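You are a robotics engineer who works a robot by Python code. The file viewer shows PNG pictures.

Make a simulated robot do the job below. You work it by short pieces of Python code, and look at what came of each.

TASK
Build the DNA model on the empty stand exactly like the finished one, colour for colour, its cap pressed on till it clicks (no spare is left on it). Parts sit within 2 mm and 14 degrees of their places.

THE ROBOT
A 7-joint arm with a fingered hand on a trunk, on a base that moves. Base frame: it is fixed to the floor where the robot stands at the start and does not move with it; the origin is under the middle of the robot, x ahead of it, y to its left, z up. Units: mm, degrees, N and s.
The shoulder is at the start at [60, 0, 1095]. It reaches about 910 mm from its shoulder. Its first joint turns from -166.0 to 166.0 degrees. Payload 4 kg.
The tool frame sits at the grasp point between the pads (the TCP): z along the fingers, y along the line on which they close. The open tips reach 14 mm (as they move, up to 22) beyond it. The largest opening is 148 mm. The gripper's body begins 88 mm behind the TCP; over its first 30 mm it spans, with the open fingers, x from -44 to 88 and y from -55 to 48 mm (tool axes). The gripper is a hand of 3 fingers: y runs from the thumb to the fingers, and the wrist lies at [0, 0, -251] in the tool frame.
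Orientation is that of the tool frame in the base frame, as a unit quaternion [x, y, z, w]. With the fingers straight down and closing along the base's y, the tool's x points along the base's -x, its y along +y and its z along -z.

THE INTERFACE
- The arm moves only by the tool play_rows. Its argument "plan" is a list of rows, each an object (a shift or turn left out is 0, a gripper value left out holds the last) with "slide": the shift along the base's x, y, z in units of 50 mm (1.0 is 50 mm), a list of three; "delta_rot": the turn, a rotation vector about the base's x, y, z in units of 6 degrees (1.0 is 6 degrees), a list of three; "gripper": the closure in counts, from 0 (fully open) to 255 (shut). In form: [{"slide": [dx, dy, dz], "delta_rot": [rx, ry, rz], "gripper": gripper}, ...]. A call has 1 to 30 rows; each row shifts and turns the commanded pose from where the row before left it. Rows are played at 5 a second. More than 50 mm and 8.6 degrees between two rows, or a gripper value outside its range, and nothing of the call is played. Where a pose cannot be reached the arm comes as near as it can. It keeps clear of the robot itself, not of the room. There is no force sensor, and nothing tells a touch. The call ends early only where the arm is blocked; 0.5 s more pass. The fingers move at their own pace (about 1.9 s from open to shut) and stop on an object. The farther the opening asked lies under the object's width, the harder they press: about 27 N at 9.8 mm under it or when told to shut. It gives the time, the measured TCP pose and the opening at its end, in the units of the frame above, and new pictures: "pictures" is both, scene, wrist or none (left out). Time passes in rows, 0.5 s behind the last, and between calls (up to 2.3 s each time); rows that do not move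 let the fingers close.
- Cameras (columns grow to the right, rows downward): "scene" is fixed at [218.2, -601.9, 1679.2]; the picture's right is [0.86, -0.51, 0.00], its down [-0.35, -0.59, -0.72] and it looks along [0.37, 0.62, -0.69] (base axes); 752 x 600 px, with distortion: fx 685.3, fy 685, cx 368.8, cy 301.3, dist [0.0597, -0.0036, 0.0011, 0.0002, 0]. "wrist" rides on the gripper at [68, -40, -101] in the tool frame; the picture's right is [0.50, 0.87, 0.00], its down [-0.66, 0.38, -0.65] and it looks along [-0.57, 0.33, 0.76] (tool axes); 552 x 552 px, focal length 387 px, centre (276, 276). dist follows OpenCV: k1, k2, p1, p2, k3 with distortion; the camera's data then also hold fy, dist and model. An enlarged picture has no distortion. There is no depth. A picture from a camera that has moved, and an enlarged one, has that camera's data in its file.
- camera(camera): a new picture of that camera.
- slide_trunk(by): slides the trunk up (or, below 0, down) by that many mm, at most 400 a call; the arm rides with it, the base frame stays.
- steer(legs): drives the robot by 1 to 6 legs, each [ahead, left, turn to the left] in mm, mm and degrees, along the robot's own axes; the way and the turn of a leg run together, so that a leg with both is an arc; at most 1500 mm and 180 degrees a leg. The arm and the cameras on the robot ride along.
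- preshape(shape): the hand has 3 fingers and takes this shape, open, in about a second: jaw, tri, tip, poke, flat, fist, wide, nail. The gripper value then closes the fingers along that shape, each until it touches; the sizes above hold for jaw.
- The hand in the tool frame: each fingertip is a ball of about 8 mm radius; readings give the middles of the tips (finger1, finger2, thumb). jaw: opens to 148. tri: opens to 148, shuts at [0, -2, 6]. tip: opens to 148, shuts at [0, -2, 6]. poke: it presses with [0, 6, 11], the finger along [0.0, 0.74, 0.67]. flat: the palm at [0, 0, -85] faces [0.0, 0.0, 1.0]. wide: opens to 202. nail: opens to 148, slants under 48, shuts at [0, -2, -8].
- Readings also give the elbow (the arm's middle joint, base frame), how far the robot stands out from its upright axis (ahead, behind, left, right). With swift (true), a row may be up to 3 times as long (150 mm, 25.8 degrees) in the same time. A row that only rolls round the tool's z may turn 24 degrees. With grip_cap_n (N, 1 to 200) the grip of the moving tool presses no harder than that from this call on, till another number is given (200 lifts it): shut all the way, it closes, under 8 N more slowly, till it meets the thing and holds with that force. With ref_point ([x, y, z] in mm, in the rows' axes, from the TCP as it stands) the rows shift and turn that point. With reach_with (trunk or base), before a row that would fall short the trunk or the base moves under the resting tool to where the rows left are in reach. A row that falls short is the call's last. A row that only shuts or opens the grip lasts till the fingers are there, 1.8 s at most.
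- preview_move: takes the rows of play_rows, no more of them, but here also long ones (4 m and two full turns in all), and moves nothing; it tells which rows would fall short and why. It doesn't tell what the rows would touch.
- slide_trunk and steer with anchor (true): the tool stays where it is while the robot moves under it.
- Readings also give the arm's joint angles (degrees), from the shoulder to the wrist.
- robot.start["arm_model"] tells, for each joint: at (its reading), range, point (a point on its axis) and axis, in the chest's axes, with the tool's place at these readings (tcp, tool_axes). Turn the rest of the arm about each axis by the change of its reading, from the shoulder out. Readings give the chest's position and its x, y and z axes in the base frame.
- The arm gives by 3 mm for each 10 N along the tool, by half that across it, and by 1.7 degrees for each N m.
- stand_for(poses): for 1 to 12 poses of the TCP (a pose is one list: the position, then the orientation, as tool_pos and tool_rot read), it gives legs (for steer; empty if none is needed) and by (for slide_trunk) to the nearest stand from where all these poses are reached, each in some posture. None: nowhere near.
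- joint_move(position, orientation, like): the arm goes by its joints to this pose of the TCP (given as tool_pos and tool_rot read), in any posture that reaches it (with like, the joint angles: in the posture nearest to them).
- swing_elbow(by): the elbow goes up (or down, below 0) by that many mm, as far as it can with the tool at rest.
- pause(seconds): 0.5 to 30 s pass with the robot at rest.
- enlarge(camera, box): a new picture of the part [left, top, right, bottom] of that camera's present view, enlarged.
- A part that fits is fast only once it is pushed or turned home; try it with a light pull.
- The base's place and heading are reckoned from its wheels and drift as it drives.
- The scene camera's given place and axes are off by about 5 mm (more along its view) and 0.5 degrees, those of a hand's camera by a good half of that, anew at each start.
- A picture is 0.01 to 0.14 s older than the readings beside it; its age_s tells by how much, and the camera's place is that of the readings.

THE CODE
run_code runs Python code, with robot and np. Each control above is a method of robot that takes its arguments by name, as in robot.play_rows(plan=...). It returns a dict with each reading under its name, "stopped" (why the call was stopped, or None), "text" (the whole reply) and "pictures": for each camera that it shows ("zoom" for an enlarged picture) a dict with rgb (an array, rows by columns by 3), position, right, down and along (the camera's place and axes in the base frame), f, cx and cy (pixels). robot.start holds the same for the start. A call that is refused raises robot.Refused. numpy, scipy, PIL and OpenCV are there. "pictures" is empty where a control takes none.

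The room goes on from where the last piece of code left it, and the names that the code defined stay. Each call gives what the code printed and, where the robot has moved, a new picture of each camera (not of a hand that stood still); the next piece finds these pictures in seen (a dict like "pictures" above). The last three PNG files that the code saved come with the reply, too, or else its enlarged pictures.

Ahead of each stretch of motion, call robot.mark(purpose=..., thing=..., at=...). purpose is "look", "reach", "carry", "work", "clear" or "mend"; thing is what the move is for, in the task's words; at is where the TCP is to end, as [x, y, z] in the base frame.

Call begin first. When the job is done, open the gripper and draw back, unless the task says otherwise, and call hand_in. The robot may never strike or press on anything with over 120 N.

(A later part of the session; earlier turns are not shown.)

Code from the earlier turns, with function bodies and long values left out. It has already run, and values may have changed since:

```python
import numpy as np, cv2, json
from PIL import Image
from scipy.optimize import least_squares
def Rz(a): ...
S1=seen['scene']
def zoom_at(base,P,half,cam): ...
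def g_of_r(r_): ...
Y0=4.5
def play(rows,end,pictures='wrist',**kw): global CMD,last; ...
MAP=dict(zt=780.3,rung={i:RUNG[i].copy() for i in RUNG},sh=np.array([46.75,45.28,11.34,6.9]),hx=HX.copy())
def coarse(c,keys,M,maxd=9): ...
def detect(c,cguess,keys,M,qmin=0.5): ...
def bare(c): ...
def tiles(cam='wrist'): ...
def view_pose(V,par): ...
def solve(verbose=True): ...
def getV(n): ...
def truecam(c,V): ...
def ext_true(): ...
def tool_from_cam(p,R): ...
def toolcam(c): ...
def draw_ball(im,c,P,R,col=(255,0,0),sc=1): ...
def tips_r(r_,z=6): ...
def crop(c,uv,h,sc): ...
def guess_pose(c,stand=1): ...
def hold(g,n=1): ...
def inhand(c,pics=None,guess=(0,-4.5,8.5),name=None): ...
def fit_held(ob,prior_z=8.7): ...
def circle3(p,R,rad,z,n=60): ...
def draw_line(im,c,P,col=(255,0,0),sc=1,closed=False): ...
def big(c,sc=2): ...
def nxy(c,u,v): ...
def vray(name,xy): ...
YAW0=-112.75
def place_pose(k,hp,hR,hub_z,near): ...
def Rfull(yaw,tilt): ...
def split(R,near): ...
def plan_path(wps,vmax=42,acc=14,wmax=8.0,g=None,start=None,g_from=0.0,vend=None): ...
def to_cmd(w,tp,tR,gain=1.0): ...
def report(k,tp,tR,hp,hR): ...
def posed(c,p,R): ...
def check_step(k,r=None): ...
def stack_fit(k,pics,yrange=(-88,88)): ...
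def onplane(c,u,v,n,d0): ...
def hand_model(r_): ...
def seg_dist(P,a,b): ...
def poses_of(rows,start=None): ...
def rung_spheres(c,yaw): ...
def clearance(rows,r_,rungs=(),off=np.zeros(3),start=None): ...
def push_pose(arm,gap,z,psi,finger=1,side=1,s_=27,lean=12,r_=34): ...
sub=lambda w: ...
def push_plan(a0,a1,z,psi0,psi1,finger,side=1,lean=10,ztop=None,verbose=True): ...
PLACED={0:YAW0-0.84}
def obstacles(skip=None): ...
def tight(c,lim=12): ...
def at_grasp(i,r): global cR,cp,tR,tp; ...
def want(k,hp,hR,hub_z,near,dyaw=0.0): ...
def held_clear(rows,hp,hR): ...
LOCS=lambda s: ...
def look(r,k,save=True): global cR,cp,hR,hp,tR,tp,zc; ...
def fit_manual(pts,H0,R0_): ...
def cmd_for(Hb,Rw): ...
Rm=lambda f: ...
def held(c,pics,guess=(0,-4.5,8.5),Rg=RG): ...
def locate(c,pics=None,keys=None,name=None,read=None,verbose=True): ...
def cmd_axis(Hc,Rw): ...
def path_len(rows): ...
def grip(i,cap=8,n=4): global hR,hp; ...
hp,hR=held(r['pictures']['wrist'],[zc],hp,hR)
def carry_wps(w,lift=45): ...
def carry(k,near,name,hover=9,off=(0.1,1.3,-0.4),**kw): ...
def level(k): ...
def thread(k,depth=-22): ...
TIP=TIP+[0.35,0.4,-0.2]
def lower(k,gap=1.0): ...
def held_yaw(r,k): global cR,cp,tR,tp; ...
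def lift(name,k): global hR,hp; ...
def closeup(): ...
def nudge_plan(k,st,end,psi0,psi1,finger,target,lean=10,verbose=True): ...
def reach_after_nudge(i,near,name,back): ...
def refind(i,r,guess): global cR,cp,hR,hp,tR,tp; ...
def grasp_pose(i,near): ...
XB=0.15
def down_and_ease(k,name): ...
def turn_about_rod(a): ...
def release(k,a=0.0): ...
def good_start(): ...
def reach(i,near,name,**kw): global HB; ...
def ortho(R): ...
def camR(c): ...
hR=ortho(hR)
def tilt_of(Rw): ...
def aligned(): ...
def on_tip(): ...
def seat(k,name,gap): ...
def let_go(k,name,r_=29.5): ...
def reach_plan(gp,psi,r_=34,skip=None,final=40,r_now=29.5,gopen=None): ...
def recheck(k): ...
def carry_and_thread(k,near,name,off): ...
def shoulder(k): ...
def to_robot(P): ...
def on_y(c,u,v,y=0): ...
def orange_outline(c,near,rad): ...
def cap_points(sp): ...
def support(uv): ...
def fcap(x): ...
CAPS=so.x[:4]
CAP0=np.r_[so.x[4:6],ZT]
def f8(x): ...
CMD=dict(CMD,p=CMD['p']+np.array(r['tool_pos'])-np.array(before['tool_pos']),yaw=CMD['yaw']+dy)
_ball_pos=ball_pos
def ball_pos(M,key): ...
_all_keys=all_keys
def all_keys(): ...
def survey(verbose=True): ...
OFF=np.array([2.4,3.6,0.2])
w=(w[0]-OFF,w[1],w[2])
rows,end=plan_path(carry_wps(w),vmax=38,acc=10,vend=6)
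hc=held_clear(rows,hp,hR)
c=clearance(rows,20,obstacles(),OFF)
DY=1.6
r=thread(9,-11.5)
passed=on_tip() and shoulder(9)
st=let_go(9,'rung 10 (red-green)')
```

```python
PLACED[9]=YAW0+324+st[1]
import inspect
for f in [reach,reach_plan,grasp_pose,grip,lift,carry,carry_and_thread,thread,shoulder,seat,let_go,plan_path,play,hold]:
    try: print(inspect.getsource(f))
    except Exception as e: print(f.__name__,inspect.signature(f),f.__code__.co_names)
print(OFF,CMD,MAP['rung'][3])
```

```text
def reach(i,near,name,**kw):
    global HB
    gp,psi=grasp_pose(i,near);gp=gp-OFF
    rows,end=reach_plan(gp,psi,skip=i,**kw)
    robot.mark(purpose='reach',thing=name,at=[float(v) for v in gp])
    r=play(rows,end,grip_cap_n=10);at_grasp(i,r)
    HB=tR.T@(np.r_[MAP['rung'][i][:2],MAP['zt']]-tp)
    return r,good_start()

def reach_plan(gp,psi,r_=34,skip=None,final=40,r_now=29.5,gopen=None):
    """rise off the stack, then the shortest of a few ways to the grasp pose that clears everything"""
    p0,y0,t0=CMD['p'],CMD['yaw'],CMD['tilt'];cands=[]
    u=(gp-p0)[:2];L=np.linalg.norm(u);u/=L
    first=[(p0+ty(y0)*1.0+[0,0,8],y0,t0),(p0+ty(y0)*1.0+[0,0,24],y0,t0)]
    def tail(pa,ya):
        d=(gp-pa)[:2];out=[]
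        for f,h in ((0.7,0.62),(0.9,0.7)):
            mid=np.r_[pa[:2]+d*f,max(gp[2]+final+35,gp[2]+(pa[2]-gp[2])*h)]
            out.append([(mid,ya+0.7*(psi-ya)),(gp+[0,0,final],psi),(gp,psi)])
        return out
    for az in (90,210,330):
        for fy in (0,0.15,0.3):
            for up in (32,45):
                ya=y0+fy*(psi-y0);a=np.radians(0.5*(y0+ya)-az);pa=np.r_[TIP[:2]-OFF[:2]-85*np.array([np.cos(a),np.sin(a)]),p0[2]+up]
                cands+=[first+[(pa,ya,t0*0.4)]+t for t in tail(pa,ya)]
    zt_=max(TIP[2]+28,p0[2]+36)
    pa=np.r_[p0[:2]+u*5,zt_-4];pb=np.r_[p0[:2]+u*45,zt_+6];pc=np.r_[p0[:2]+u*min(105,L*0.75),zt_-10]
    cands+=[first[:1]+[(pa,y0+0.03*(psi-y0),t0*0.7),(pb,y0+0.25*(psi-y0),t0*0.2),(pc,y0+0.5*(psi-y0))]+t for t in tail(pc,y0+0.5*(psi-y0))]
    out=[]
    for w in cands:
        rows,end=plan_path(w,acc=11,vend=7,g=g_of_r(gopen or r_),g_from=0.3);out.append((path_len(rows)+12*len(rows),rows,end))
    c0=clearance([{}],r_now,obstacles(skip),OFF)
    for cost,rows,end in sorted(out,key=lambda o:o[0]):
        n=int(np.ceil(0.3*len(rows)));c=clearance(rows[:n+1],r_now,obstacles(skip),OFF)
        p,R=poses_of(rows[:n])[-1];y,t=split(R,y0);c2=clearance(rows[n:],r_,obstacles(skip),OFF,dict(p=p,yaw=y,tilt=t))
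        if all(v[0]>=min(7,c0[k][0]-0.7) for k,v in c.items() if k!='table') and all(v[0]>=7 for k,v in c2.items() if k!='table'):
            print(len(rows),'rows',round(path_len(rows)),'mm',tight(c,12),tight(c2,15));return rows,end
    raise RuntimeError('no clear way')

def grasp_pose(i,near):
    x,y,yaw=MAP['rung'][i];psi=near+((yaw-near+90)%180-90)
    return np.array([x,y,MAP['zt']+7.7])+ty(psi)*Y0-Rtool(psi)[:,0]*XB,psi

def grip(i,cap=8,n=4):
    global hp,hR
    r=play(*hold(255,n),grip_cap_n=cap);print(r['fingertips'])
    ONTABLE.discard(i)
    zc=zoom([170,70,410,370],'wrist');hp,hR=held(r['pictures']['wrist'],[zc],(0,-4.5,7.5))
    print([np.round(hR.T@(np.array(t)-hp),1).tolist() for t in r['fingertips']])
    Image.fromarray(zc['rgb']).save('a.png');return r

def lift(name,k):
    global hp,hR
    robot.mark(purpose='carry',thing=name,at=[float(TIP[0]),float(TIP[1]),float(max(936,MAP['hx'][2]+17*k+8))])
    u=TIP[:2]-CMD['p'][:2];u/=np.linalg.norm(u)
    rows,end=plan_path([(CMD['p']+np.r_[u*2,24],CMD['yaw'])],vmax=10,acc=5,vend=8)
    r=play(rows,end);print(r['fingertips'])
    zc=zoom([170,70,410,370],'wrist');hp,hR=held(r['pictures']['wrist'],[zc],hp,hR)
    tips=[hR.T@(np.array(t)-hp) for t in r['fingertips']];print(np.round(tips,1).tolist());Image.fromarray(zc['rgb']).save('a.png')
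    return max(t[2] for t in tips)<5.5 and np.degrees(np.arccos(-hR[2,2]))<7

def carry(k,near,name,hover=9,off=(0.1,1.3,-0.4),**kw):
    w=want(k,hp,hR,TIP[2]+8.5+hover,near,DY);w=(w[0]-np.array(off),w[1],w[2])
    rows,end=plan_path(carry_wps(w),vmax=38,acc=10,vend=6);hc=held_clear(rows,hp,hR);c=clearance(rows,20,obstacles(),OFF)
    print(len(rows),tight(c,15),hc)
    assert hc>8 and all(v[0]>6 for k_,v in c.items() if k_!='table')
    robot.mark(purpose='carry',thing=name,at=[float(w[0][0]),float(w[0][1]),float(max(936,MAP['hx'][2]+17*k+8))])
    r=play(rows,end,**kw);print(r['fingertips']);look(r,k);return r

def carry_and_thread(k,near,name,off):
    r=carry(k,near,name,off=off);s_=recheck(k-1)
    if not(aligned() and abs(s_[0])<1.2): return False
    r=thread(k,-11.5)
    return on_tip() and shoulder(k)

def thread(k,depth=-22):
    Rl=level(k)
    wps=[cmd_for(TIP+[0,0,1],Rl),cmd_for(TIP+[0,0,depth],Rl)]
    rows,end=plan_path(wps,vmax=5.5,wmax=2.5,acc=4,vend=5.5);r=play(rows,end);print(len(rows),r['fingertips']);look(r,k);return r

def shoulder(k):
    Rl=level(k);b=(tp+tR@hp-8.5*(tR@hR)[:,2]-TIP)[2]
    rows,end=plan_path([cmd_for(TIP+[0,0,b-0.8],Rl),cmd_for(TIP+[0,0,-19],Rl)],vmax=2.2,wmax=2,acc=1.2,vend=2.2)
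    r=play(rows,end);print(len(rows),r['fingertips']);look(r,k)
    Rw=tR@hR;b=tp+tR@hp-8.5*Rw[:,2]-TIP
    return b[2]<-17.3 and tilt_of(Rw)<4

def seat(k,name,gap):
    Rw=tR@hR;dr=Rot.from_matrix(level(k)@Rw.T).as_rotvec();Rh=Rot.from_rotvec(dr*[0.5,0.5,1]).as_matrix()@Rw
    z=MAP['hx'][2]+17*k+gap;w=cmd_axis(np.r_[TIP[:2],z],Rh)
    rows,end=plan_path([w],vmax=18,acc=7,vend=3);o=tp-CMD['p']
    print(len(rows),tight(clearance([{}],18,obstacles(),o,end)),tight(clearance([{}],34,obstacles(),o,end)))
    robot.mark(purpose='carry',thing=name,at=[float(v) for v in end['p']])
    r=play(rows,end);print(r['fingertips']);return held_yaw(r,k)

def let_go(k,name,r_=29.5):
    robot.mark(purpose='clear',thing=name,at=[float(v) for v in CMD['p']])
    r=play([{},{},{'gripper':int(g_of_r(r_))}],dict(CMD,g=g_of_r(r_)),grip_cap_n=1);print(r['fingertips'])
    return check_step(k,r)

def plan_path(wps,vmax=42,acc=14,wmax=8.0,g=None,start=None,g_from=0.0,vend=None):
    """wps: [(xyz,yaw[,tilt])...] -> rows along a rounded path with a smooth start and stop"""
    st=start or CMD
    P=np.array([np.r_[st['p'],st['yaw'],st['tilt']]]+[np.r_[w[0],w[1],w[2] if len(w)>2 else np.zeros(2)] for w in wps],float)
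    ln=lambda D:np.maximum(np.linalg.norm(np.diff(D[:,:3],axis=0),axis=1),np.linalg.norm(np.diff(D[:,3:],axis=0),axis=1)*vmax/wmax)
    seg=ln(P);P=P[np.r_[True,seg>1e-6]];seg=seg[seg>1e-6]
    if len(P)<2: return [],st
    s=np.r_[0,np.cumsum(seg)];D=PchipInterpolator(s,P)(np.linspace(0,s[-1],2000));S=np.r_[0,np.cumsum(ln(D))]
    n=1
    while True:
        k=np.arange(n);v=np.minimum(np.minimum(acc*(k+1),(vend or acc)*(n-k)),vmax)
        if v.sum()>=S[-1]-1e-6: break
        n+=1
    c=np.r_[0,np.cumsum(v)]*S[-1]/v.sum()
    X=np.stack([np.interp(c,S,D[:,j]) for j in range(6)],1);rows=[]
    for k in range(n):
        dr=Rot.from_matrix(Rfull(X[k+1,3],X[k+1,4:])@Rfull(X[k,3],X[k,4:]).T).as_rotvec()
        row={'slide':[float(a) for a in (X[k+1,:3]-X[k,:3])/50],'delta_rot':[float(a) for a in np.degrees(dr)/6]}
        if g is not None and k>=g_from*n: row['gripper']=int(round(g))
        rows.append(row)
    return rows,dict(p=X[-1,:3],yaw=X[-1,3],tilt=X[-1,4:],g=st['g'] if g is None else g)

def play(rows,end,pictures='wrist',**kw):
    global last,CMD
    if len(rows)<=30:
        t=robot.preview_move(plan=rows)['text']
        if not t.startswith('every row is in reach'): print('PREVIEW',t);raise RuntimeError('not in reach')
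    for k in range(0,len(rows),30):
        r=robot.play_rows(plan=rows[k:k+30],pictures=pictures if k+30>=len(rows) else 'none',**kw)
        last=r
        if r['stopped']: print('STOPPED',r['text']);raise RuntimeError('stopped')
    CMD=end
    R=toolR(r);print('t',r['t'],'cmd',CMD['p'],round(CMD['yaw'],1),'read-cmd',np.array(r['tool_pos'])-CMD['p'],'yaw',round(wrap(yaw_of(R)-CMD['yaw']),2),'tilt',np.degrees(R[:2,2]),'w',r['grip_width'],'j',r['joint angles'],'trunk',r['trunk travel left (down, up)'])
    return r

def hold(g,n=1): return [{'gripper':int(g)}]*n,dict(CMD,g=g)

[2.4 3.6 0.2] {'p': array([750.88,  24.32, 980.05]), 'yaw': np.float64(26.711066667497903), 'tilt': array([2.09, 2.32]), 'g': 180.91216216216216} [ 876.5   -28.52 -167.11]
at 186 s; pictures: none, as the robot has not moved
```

```python
OFF=np.array([3.1,4.1,0.5])
name='rung 11 (yellow-blue)'
r,ok=reach(3,13,name);print(ok)
```

```text
13 rows 334 mm {'rod': (9.8, 'f270', 2), 'k8': (4.7, 'f30', 0), 'k9': (2.0, 'f150', 0)} {'table': (0.2, 'f30', 8)}
t 188.9 cmd [874.25 -37.04 796.05] 12.9 read-cmd [0.85 1.84 0.45] yaw 0.08 tilt [-0.25  0.2 ] w 52.7 j [1.5, 58.1, -0.3, 75.2, 0.4, 47.0, 52.8] trunk [-531.0, 59.0]
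5 balls rms 0.08 true [878.03 -33.01 795.94] true-cmd [ 3.78  4.03 -0.1 ] yaw 13.07 tilt [-0.19  0.02]
hub in tool [-0.46 -4.71  7.1 ] yaw 0.18
True
at 189 s; pictures: scene, wrist, 875_zoom.png, 876_zoom.png, 877_zoom.png
```

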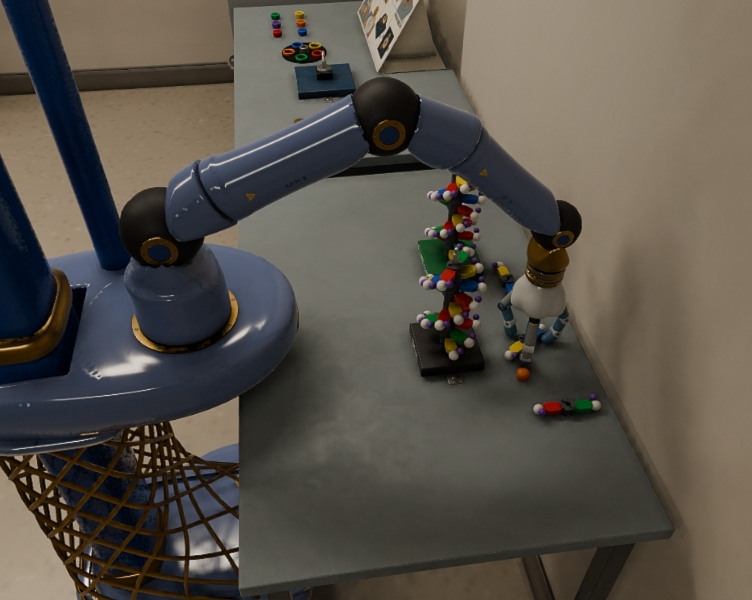

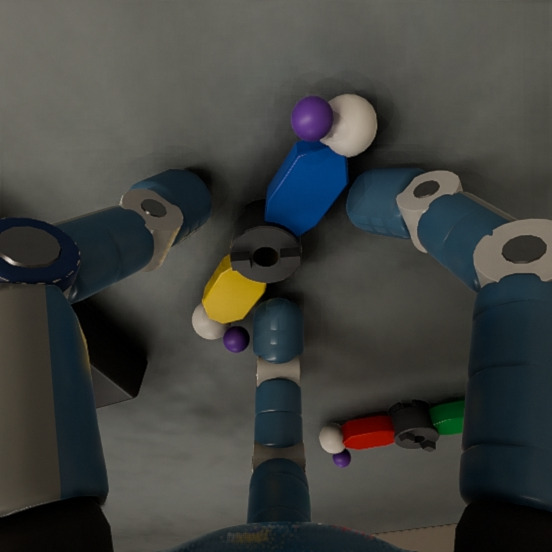

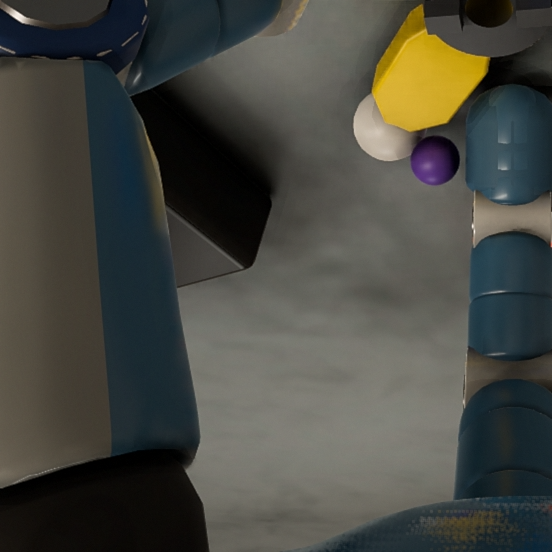

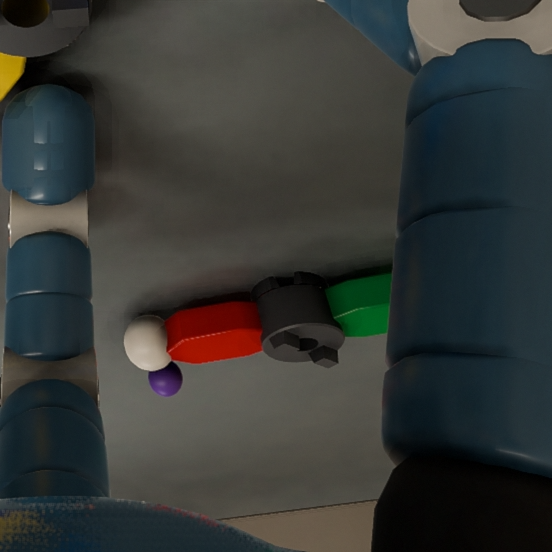

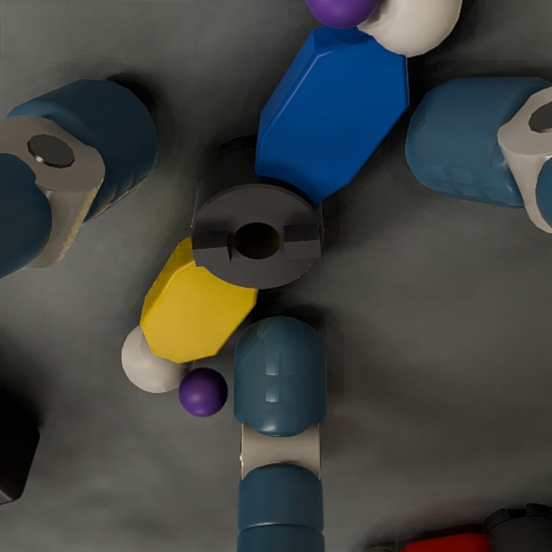

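```python
r=grip(3,10,3)
ok=lift(name,10);print(ok)
```

```text
t 190.8 cmd [874.25 -37.04 796.05] 12.9 read-cmd [0.85 1.94 0.55] yaw 0.08 tilt [-0.24  0.09] w 28.0 j [1.5, 58.0, -0.3, 75.3, 0.4, 46.9, 52.8] trunk [-531.0, 59.0]
[[11.6, 9.1, 3.2], [-11.5, 7.7, 2.8], [-0.5, -22.1, 4.0]]
held 4 [ 0.12 -4.29  5.55] [-5.72  0.78 -2.81] max res 0.1
[[10.8, -14.1, 0.8], [-12.2, -11.6, 1.7], [0.3, 17.6, 3.3]]
t 192.1 cmd [872.5  -36.07 820.05] 12.9 read-cmd [-0.    2.67  0.45] yaw 0.08 tilt [-0.24  0.09] w 26.4 j [1.4, 55.0, -0.4, 76.7, 0.5, 48.6, 52.8] trunk [-531.0, 59.0]
[[11.8, 8.7, 3.4], [-10.9, 8.8, 4.0], [0.0, -22.5, 6.4]]
held 4 [ 0.54 -4.86  4.45] [-4.62  0.49 -1.29] max res 0.04
[[11.0, -13.8, -0.2], [-11.7, -13.4, -0.5], [-0.2, 17.7, -0.5]]
True
at 192 s; pictures: scene, wrist, a.png
```

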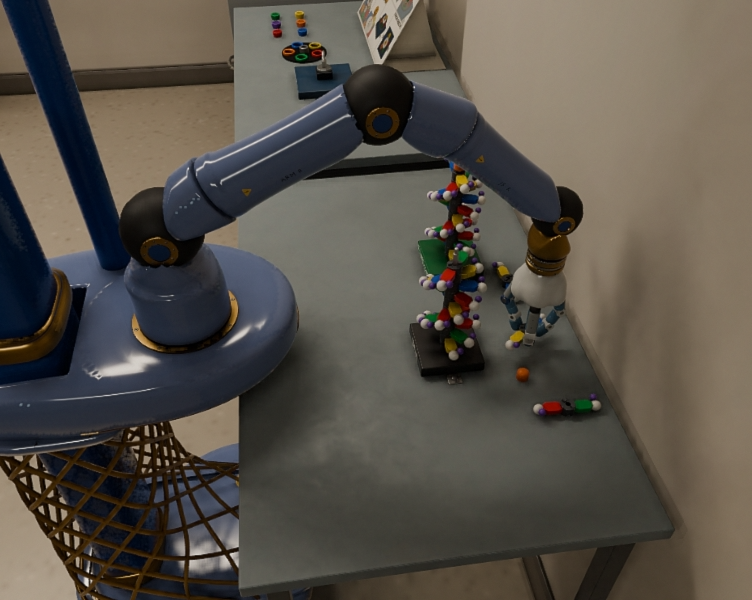

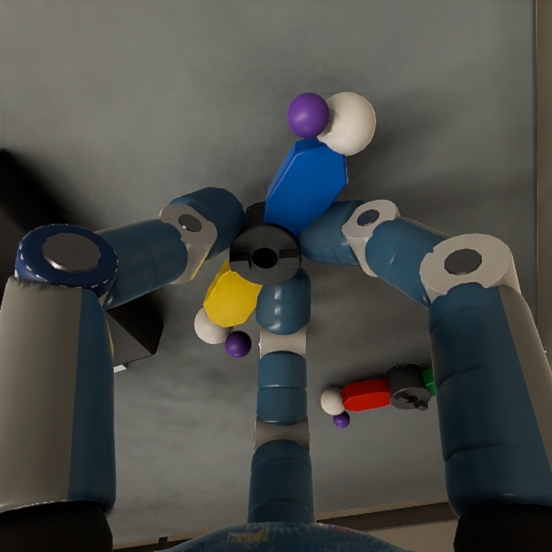

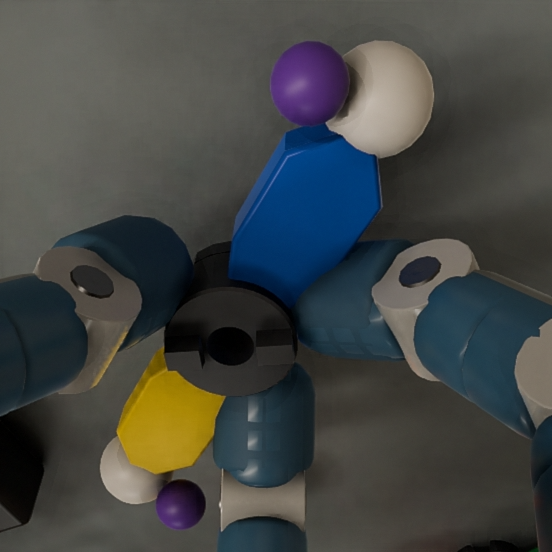

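```python
DY=0.5
print(want(10,hp,hR,TIP[2]+17.5,67,DY))
ok=carry_and_thread(10,67,name,(3.1,4.25,0.3));print(ok)
```

```text
(array([ 753.67,   29.74, 1033.36]), np.float64(66.46089172255427), array([1.34, 4.45]))
13 {'rod': (13.0, 'f270', 12)} 17.0
t 195.1 cmd [ 750.57   25.49 1033.06] 66.5 read-cmd [-1.47 -0.19 -0.56] yaw -0.13 tilt [-4.85  1.35] w 26.4 j [9.7, 19.3, 11.3, 98.9, -4.5, 67.3, 4.5] trunk [-531.0, 59.0]
[[14.2, 7.7, 3.9], [-10.7, 8.3, 4.7], [0.0, -22.5, 6.4]]
held 4 [ 0.7 -4.9  6.2] [-3.54 -2.39 -0.43] max res 0.09
8 balls rms 0.19 true [ 753.     28.74 1032.79] true-cmd [ 2.43  3.25 -0.27] yaw 66.57 tilt [-4.91  1.35]
joint 3 scene balls, shift [ 0.03  0.06  0.06  0.13 -0.58  0.08] in hand [ 0.76 -4.9   6.14]
hub bottom - tip [-1.1  -1.07  6.8 ] rung tilt [2.03 2.11] yaw err -0.06
step 9: 3 balls, dz -1.20 mm, dyaw -1.58 deg, dxy [0.04 0.19] rms 0.02
t 196.4 cmd [ 751.2    26.08 1014.83] 67.2 read-cmd [-0.9   1.22 -0.63] yaw -0.16 tilt [-2.82  3.22] w 27.0 j [11.3, 19.8, 11.6, 101.4, -2.2, 62.9, 1.6] trunk [-531.0, 59.0]
4 [[14.4, 8.9, 2.9], [-10.7, 8.3, 4.7], [-0.1, -22.3, 4.7]]
held 4 [ 0.88 -4.69  5.55] [-2.37 -3.02 -0.48] max res 0.07
7 balls rms 0.2 true [ 754.77   30.15 1015.49] true-cmd [3.58 4.07 0.67] yaw 66.99 tilt [-2.82  3.22]
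joint 3 scene balls, shift [-0.   -0.04 -0.2  -0.01 -0.61  0.  ] in hand [ 0.84 -4.66  5.75]
hub bottom - tip [  1.26   0.7  -10.2 ] rung tilt [1.19 0.48] yaw err 0.35
t 197.7 cmd [ 749.66   25.27 1006.09] 67.4 read-cmd [-0.26  1.33 -1.69] yaw 0.03 tilt [-1.59  4.03] w 26.2 j [12.2, 19.8, 11.8, 103.3, -1.1, 60.3, -0.3] trunk [-531.0, 59.0]
5 [[14.0, 8.8, 5.5], [-10.7, 8.3, 4.7], [-0.1, -22.3, 4.7]]
held 4 [ 0.72 -4.28  6.47] [-2.98 -1.87  0.05] max res 0.02
10 balls rms 0.25 true [ 753.44   29.44 1006.17] true-cmd [3.78 4.17 0.08] yaw 67.56 tilt [-1.6   3.95]
joint 3 scene balls, shift [-0.12  0.19  0.34  0.33 -0.1  -0.02] in hand [ 0.86 -4.48  6.15]
hub bottom - tip [  0.44   0.29 -19.99] rung tilt [-0.53 -1.42] yaw err 0.29
True
at 198 s; pictures: scene, wrist, a.png
```

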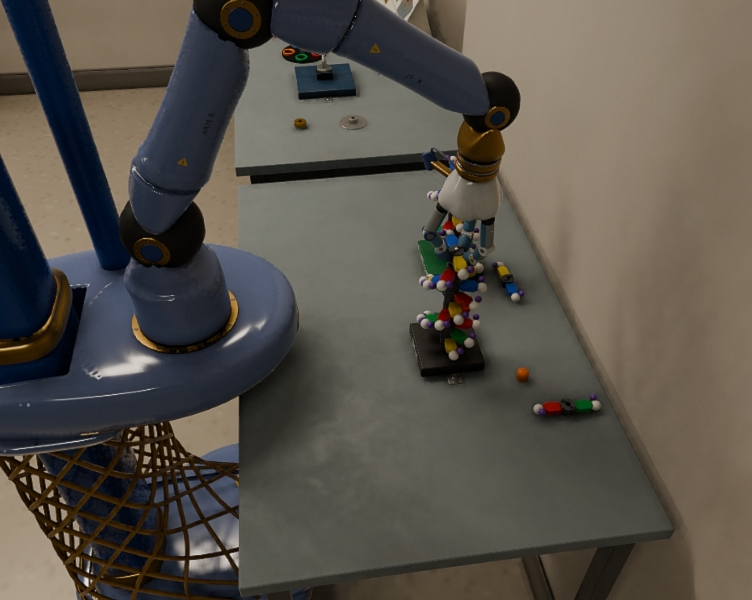

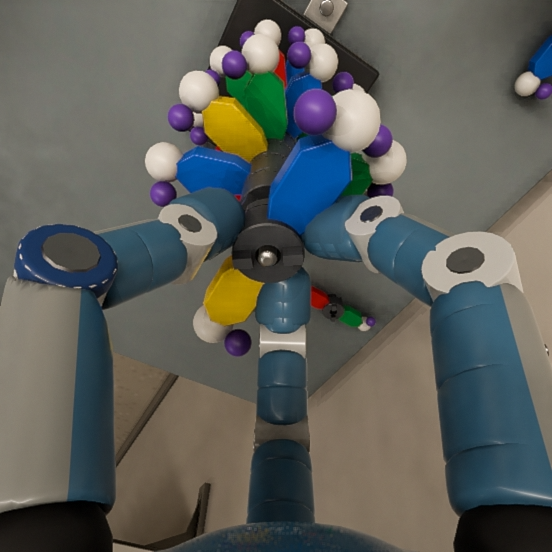

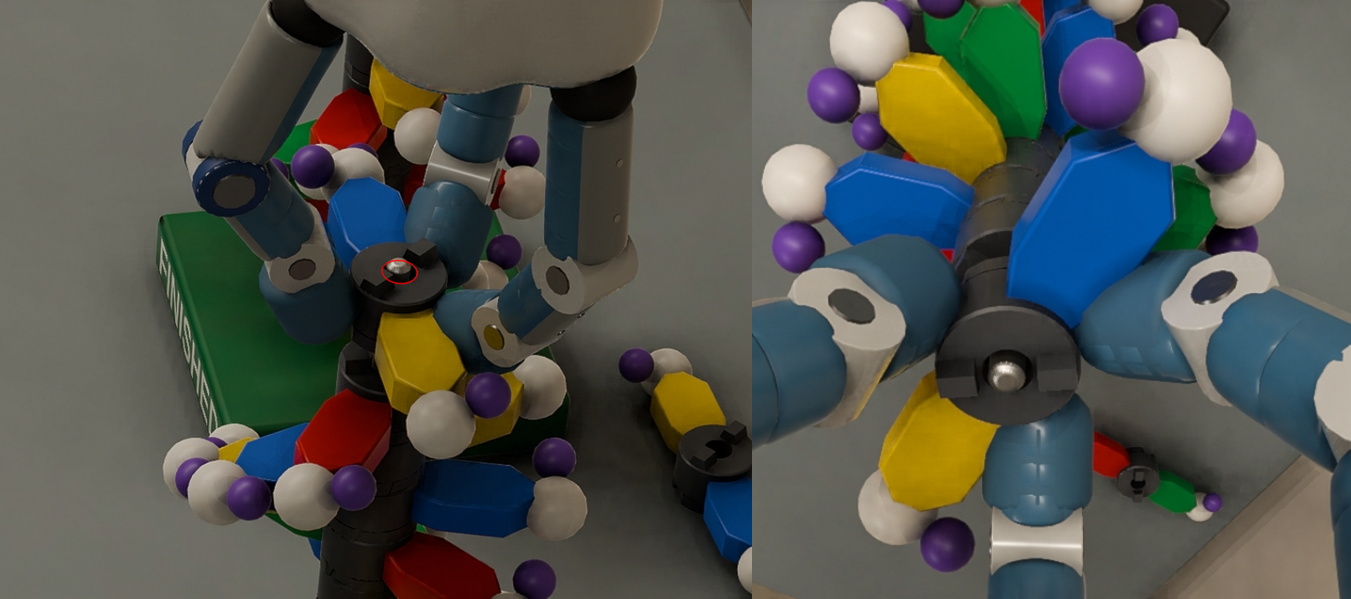

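```python
print(seat(10,name,1.0))
```

```text
3 {'rod': (1.8, 'f270', 0), 'k9': (2.8, 'f270', 0)} {'k9': (1.4, 'f30', 0)}
t 198.6 cmd [749.34  25.29 995.83] 67.6 read-cmd [-0.44  0.41  0.27] yaw -0.15 tilt [-1.75  3.65] w 26.2 j [11.9, 20.6, 11.6, 104.1, -1.8, 58.8, 0.2] trunk [-531.0, 59.0]
[[14.0, 8.8, 5.5], [-10.7, 8.3, 4.7], [-0.1, -22.3, 4.7]]
8 balls rms 0.25 true [753.04  28.85 996.11] true-cmd [3.7  3.56 0.28] yaw 67.43 tilt [-1.8  3.6]
6 balls; over seat 0.9 xy [ 0.14 -0.34] tilt [-0.33 -0.51] yaw err -0.22
-0.21950407178059095
at 199 s; pictures: scene, wrist, a.png
```

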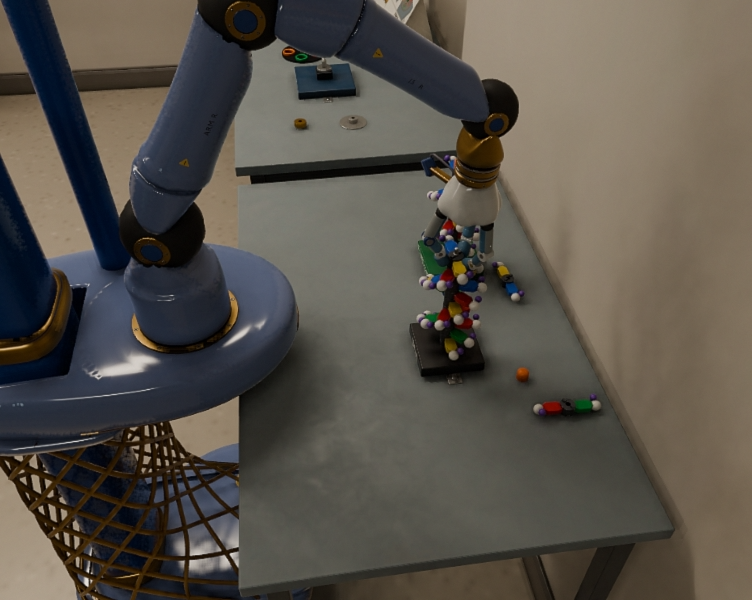

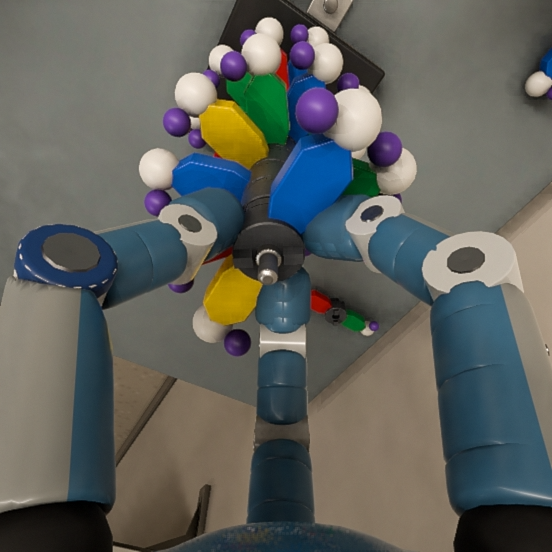

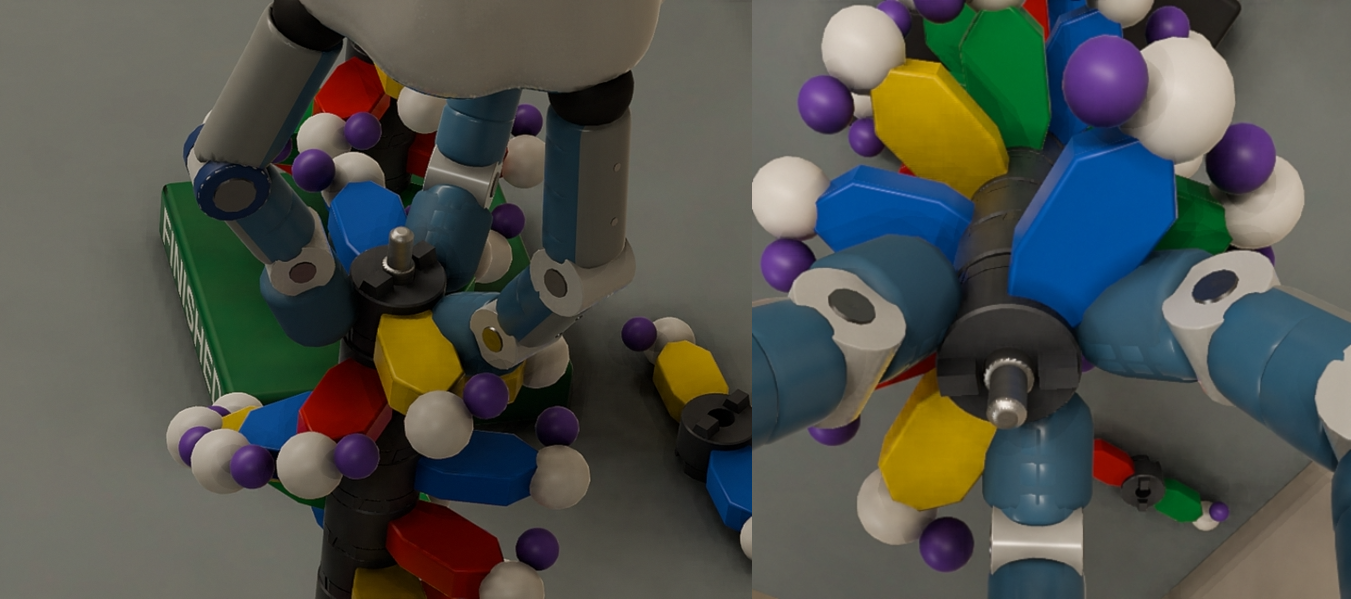

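```python
st=let_go(10,name);print(st)
```

```text
t 200.4 cmd [749.34  25.29 995.83] 67.6 read-cmd [-0.54  0.11  0.37] yaw -0.05 tilt [-1.78  3.49] w 44.8 j [11.9, 20.6, 11.6, 104.1, -1.8, 58.8, 0.2] trunk [-531.0, 59.0]
[[26.4, 14.8, 6.7], [-25.8, 15.2, 5.7], [-0.2, -30.1, 6.3]]
8 balls rms 0.17 true [752.87  28.33 996.15] true-cmd [3.53 3.04 0.32] yaw 67.46 tilt [-1.76  3.62]
step 10: 6 balls, dz -0.77 mm, dyaw -0.37 deg, dxy [-0.27 -0.13] rms 0.19
[-0.77 -0.37 -0.27 -0.13]
at 200 s; pictures: scene, wrist, a.png
```

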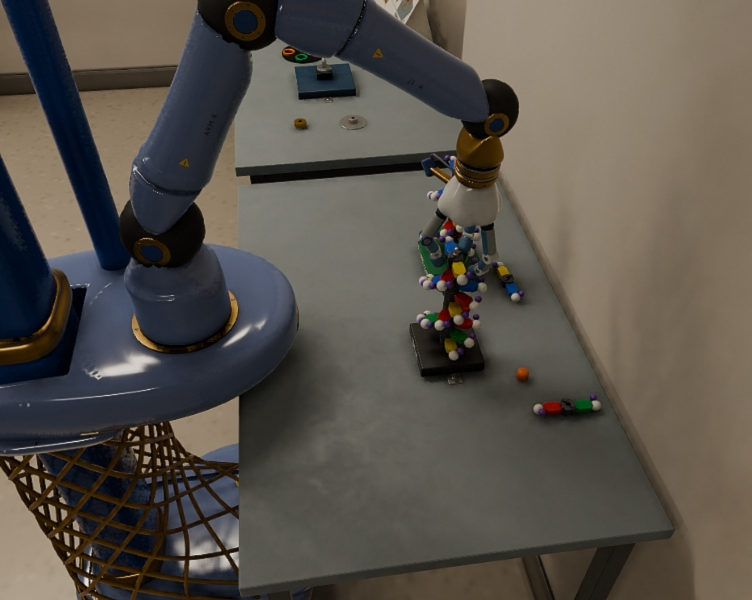

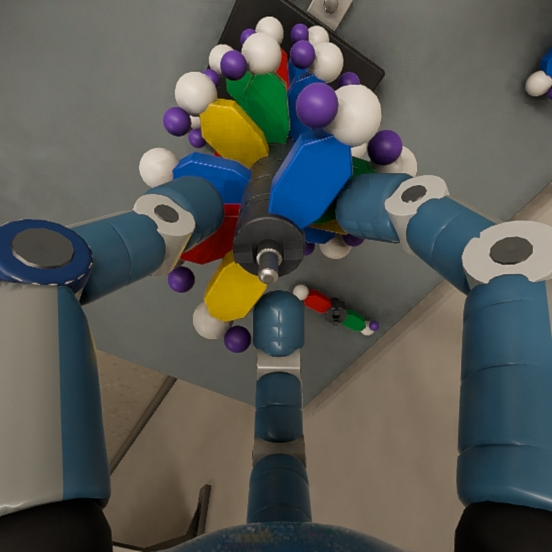

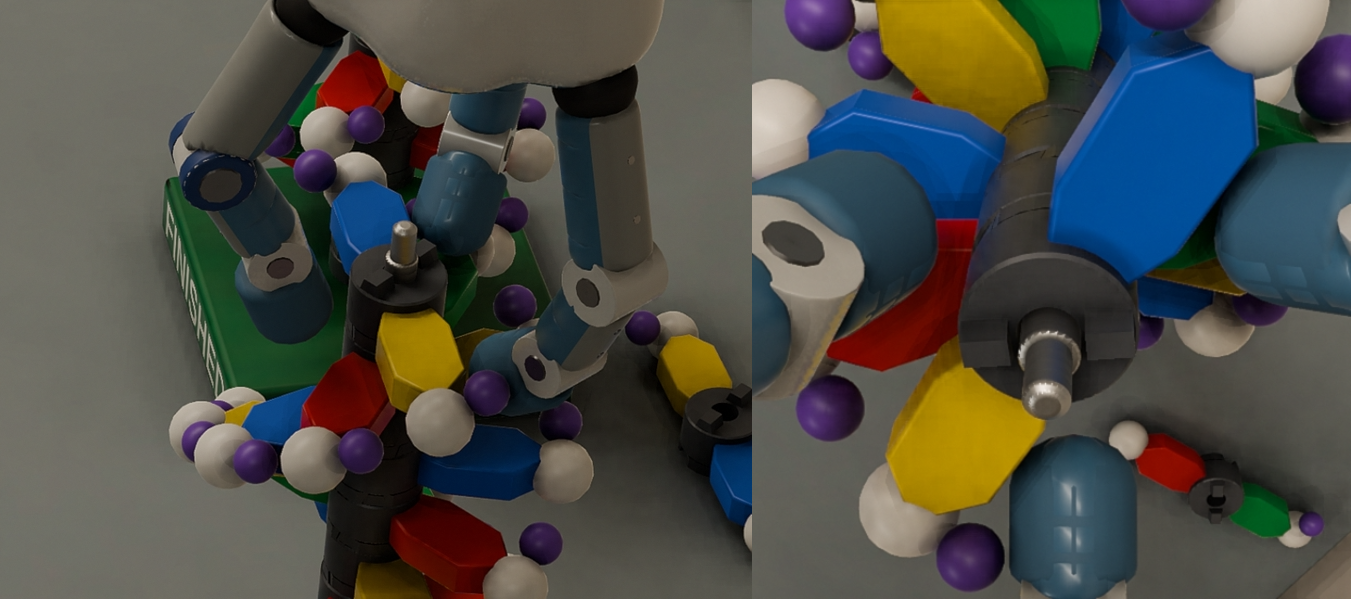

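```python
PLACED[10]=YAW0+360+st[1]
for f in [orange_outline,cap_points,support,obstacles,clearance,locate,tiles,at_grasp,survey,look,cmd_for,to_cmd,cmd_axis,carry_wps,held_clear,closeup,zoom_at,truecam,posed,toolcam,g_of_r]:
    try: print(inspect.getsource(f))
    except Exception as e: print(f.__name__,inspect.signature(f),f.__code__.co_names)
print(CAP0,CAPS,Y0,XB)
survey()
z=zoom_at(S1,np.r_[CAP0[:2],790],25,'scene');Image.fromarray(z['rgb']).save('b.png')
```

```text
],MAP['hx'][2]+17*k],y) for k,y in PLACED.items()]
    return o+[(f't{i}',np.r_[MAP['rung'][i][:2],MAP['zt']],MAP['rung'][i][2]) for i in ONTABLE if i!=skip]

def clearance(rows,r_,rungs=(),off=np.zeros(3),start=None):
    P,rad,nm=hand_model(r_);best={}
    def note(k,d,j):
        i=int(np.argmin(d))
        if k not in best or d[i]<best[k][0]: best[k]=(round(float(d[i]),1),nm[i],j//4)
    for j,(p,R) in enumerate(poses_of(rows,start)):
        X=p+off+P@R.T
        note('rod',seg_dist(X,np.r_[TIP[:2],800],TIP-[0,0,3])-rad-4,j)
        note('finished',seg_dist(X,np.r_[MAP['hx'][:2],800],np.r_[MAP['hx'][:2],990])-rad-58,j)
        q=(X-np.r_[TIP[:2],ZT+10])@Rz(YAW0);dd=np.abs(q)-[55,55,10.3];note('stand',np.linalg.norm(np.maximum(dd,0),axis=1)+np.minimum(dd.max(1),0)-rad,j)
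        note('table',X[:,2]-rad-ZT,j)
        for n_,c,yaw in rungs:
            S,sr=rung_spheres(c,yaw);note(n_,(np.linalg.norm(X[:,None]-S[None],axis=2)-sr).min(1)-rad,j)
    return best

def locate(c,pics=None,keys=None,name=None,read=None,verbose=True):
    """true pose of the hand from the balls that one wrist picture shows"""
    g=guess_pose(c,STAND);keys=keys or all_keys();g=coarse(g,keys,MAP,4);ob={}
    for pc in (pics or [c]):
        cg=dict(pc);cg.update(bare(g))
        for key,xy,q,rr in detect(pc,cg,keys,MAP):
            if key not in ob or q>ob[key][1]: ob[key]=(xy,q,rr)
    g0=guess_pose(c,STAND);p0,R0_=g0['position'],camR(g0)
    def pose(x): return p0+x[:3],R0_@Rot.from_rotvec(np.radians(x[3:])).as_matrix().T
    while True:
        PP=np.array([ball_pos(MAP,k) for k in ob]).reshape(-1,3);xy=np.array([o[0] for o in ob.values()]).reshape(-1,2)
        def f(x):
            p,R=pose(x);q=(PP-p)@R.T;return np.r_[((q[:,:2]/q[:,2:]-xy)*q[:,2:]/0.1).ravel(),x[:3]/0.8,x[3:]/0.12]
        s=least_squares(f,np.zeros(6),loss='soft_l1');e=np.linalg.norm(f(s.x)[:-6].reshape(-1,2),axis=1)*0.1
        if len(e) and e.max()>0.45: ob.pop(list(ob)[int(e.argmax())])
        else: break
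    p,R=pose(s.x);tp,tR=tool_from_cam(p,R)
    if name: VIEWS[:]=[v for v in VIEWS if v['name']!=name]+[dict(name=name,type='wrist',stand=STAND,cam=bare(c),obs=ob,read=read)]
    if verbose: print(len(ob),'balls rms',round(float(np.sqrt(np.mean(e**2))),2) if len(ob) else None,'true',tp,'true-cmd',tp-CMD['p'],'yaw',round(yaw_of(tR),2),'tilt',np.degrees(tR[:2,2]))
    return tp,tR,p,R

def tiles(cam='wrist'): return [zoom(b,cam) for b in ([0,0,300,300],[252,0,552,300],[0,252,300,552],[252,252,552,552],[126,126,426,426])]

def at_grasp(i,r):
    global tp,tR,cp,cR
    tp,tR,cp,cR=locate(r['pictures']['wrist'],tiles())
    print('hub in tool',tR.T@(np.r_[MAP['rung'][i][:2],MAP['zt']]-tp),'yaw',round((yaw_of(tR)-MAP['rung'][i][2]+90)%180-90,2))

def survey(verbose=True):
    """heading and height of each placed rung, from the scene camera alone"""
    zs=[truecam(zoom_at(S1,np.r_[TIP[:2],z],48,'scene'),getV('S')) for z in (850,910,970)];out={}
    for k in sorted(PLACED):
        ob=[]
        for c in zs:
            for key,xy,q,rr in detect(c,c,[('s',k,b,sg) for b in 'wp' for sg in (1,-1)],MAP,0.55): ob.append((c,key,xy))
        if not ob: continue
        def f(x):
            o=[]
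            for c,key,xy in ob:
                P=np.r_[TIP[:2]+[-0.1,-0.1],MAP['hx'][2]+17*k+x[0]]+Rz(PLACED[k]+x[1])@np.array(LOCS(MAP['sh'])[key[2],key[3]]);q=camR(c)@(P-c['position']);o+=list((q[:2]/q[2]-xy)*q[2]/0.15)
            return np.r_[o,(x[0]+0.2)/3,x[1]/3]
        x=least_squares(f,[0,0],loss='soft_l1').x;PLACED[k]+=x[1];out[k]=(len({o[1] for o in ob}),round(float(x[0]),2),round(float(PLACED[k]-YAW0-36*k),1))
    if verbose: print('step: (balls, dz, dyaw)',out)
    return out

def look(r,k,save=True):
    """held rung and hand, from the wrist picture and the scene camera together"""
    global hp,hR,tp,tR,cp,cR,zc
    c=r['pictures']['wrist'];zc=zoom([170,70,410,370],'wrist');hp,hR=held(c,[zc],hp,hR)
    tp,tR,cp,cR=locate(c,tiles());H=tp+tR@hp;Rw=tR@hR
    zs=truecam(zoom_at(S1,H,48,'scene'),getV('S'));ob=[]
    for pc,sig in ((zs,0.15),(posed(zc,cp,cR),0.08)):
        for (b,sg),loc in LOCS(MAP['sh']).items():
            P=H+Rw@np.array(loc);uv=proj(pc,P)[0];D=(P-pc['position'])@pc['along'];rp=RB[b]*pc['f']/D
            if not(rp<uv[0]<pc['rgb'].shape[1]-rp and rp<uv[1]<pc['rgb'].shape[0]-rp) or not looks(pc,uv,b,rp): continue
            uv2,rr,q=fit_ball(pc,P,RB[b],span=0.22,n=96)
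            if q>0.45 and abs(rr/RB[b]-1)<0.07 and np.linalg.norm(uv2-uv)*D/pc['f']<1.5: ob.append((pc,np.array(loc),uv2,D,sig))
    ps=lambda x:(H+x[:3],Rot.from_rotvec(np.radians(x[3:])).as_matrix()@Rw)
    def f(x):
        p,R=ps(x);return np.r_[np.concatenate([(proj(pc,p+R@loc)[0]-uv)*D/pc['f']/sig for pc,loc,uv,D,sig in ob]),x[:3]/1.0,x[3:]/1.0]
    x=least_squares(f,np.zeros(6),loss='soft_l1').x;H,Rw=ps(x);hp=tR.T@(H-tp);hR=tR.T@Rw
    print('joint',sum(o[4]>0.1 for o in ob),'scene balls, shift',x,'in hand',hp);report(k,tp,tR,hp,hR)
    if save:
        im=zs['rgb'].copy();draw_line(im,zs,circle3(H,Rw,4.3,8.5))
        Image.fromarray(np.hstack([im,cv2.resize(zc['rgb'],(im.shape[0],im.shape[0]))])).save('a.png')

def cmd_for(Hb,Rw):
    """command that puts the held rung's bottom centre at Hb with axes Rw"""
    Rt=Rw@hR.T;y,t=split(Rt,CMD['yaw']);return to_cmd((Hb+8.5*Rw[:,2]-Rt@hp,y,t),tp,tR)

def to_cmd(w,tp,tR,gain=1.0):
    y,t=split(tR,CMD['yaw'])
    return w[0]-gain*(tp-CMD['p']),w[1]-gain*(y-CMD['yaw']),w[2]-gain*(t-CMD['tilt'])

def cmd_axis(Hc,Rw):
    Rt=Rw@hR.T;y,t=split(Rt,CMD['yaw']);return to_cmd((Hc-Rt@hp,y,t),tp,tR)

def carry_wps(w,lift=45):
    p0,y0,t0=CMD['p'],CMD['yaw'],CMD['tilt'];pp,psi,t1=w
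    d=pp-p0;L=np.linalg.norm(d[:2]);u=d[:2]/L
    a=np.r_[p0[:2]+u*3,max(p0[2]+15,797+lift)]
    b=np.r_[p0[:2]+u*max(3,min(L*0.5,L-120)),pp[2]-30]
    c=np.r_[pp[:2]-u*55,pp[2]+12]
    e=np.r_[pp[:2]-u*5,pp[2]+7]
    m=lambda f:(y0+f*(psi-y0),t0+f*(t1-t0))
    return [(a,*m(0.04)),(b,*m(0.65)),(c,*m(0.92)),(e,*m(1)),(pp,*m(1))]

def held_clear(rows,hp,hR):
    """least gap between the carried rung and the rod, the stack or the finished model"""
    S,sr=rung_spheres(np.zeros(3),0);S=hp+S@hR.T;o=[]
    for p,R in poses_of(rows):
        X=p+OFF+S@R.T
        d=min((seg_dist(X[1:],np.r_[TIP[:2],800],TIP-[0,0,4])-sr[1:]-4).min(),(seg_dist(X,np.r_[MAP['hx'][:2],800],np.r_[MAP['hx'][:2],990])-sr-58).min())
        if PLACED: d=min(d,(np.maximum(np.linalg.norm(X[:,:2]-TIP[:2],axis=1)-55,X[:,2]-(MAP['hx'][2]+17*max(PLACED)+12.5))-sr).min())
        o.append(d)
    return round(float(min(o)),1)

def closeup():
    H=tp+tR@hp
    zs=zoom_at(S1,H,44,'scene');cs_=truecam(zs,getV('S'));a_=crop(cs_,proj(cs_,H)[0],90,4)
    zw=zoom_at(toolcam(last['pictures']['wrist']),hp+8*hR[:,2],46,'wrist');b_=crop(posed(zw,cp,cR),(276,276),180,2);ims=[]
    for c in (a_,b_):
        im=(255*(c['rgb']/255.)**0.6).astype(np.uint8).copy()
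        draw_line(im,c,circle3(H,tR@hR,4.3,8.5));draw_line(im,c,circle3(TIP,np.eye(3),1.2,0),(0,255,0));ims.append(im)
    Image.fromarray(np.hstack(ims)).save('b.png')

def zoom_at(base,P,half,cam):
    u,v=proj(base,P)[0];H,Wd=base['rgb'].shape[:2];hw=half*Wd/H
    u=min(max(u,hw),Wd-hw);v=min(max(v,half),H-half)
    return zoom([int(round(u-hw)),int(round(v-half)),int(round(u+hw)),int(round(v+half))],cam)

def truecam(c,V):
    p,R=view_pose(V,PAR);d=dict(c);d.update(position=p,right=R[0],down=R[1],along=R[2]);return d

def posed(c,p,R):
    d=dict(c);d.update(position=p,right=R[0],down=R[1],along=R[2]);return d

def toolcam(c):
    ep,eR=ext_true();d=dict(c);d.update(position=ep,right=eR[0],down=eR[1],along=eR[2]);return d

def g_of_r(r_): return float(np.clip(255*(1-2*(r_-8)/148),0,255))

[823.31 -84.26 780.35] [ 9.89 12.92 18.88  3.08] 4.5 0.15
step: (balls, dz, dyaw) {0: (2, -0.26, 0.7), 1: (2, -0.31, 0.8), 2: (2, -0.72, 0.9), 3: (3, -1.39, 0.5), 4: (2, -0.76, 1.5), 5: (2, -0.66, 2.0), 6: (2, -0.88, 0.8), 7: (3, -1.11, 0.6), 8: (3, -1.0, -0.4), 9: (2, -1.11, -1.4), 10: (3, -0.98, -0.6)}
at 200 s; pictures: b.png
```

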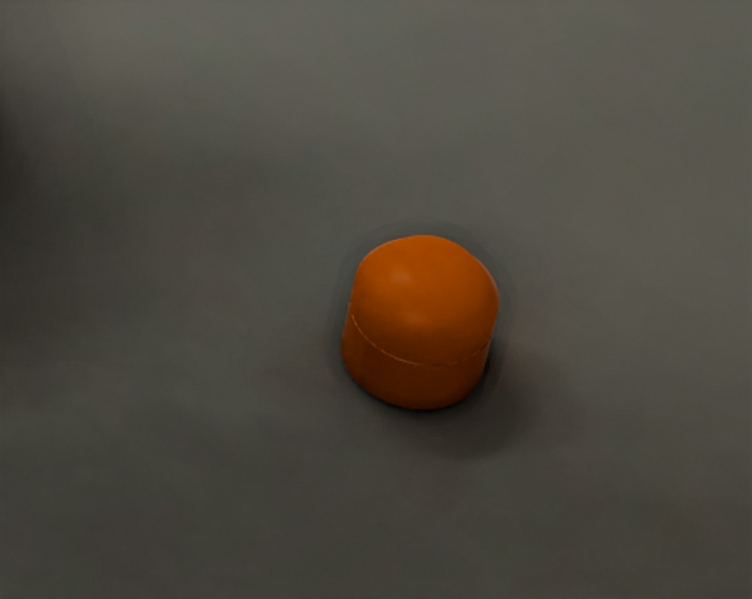

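```python
z=zoom_at(S1,np.r_[MAP['hx'][:2],1005],22,'scene');Image.fromarray(z['rgb']).save('b.png')
```

```text
at 200 s; pictures: b.png
```

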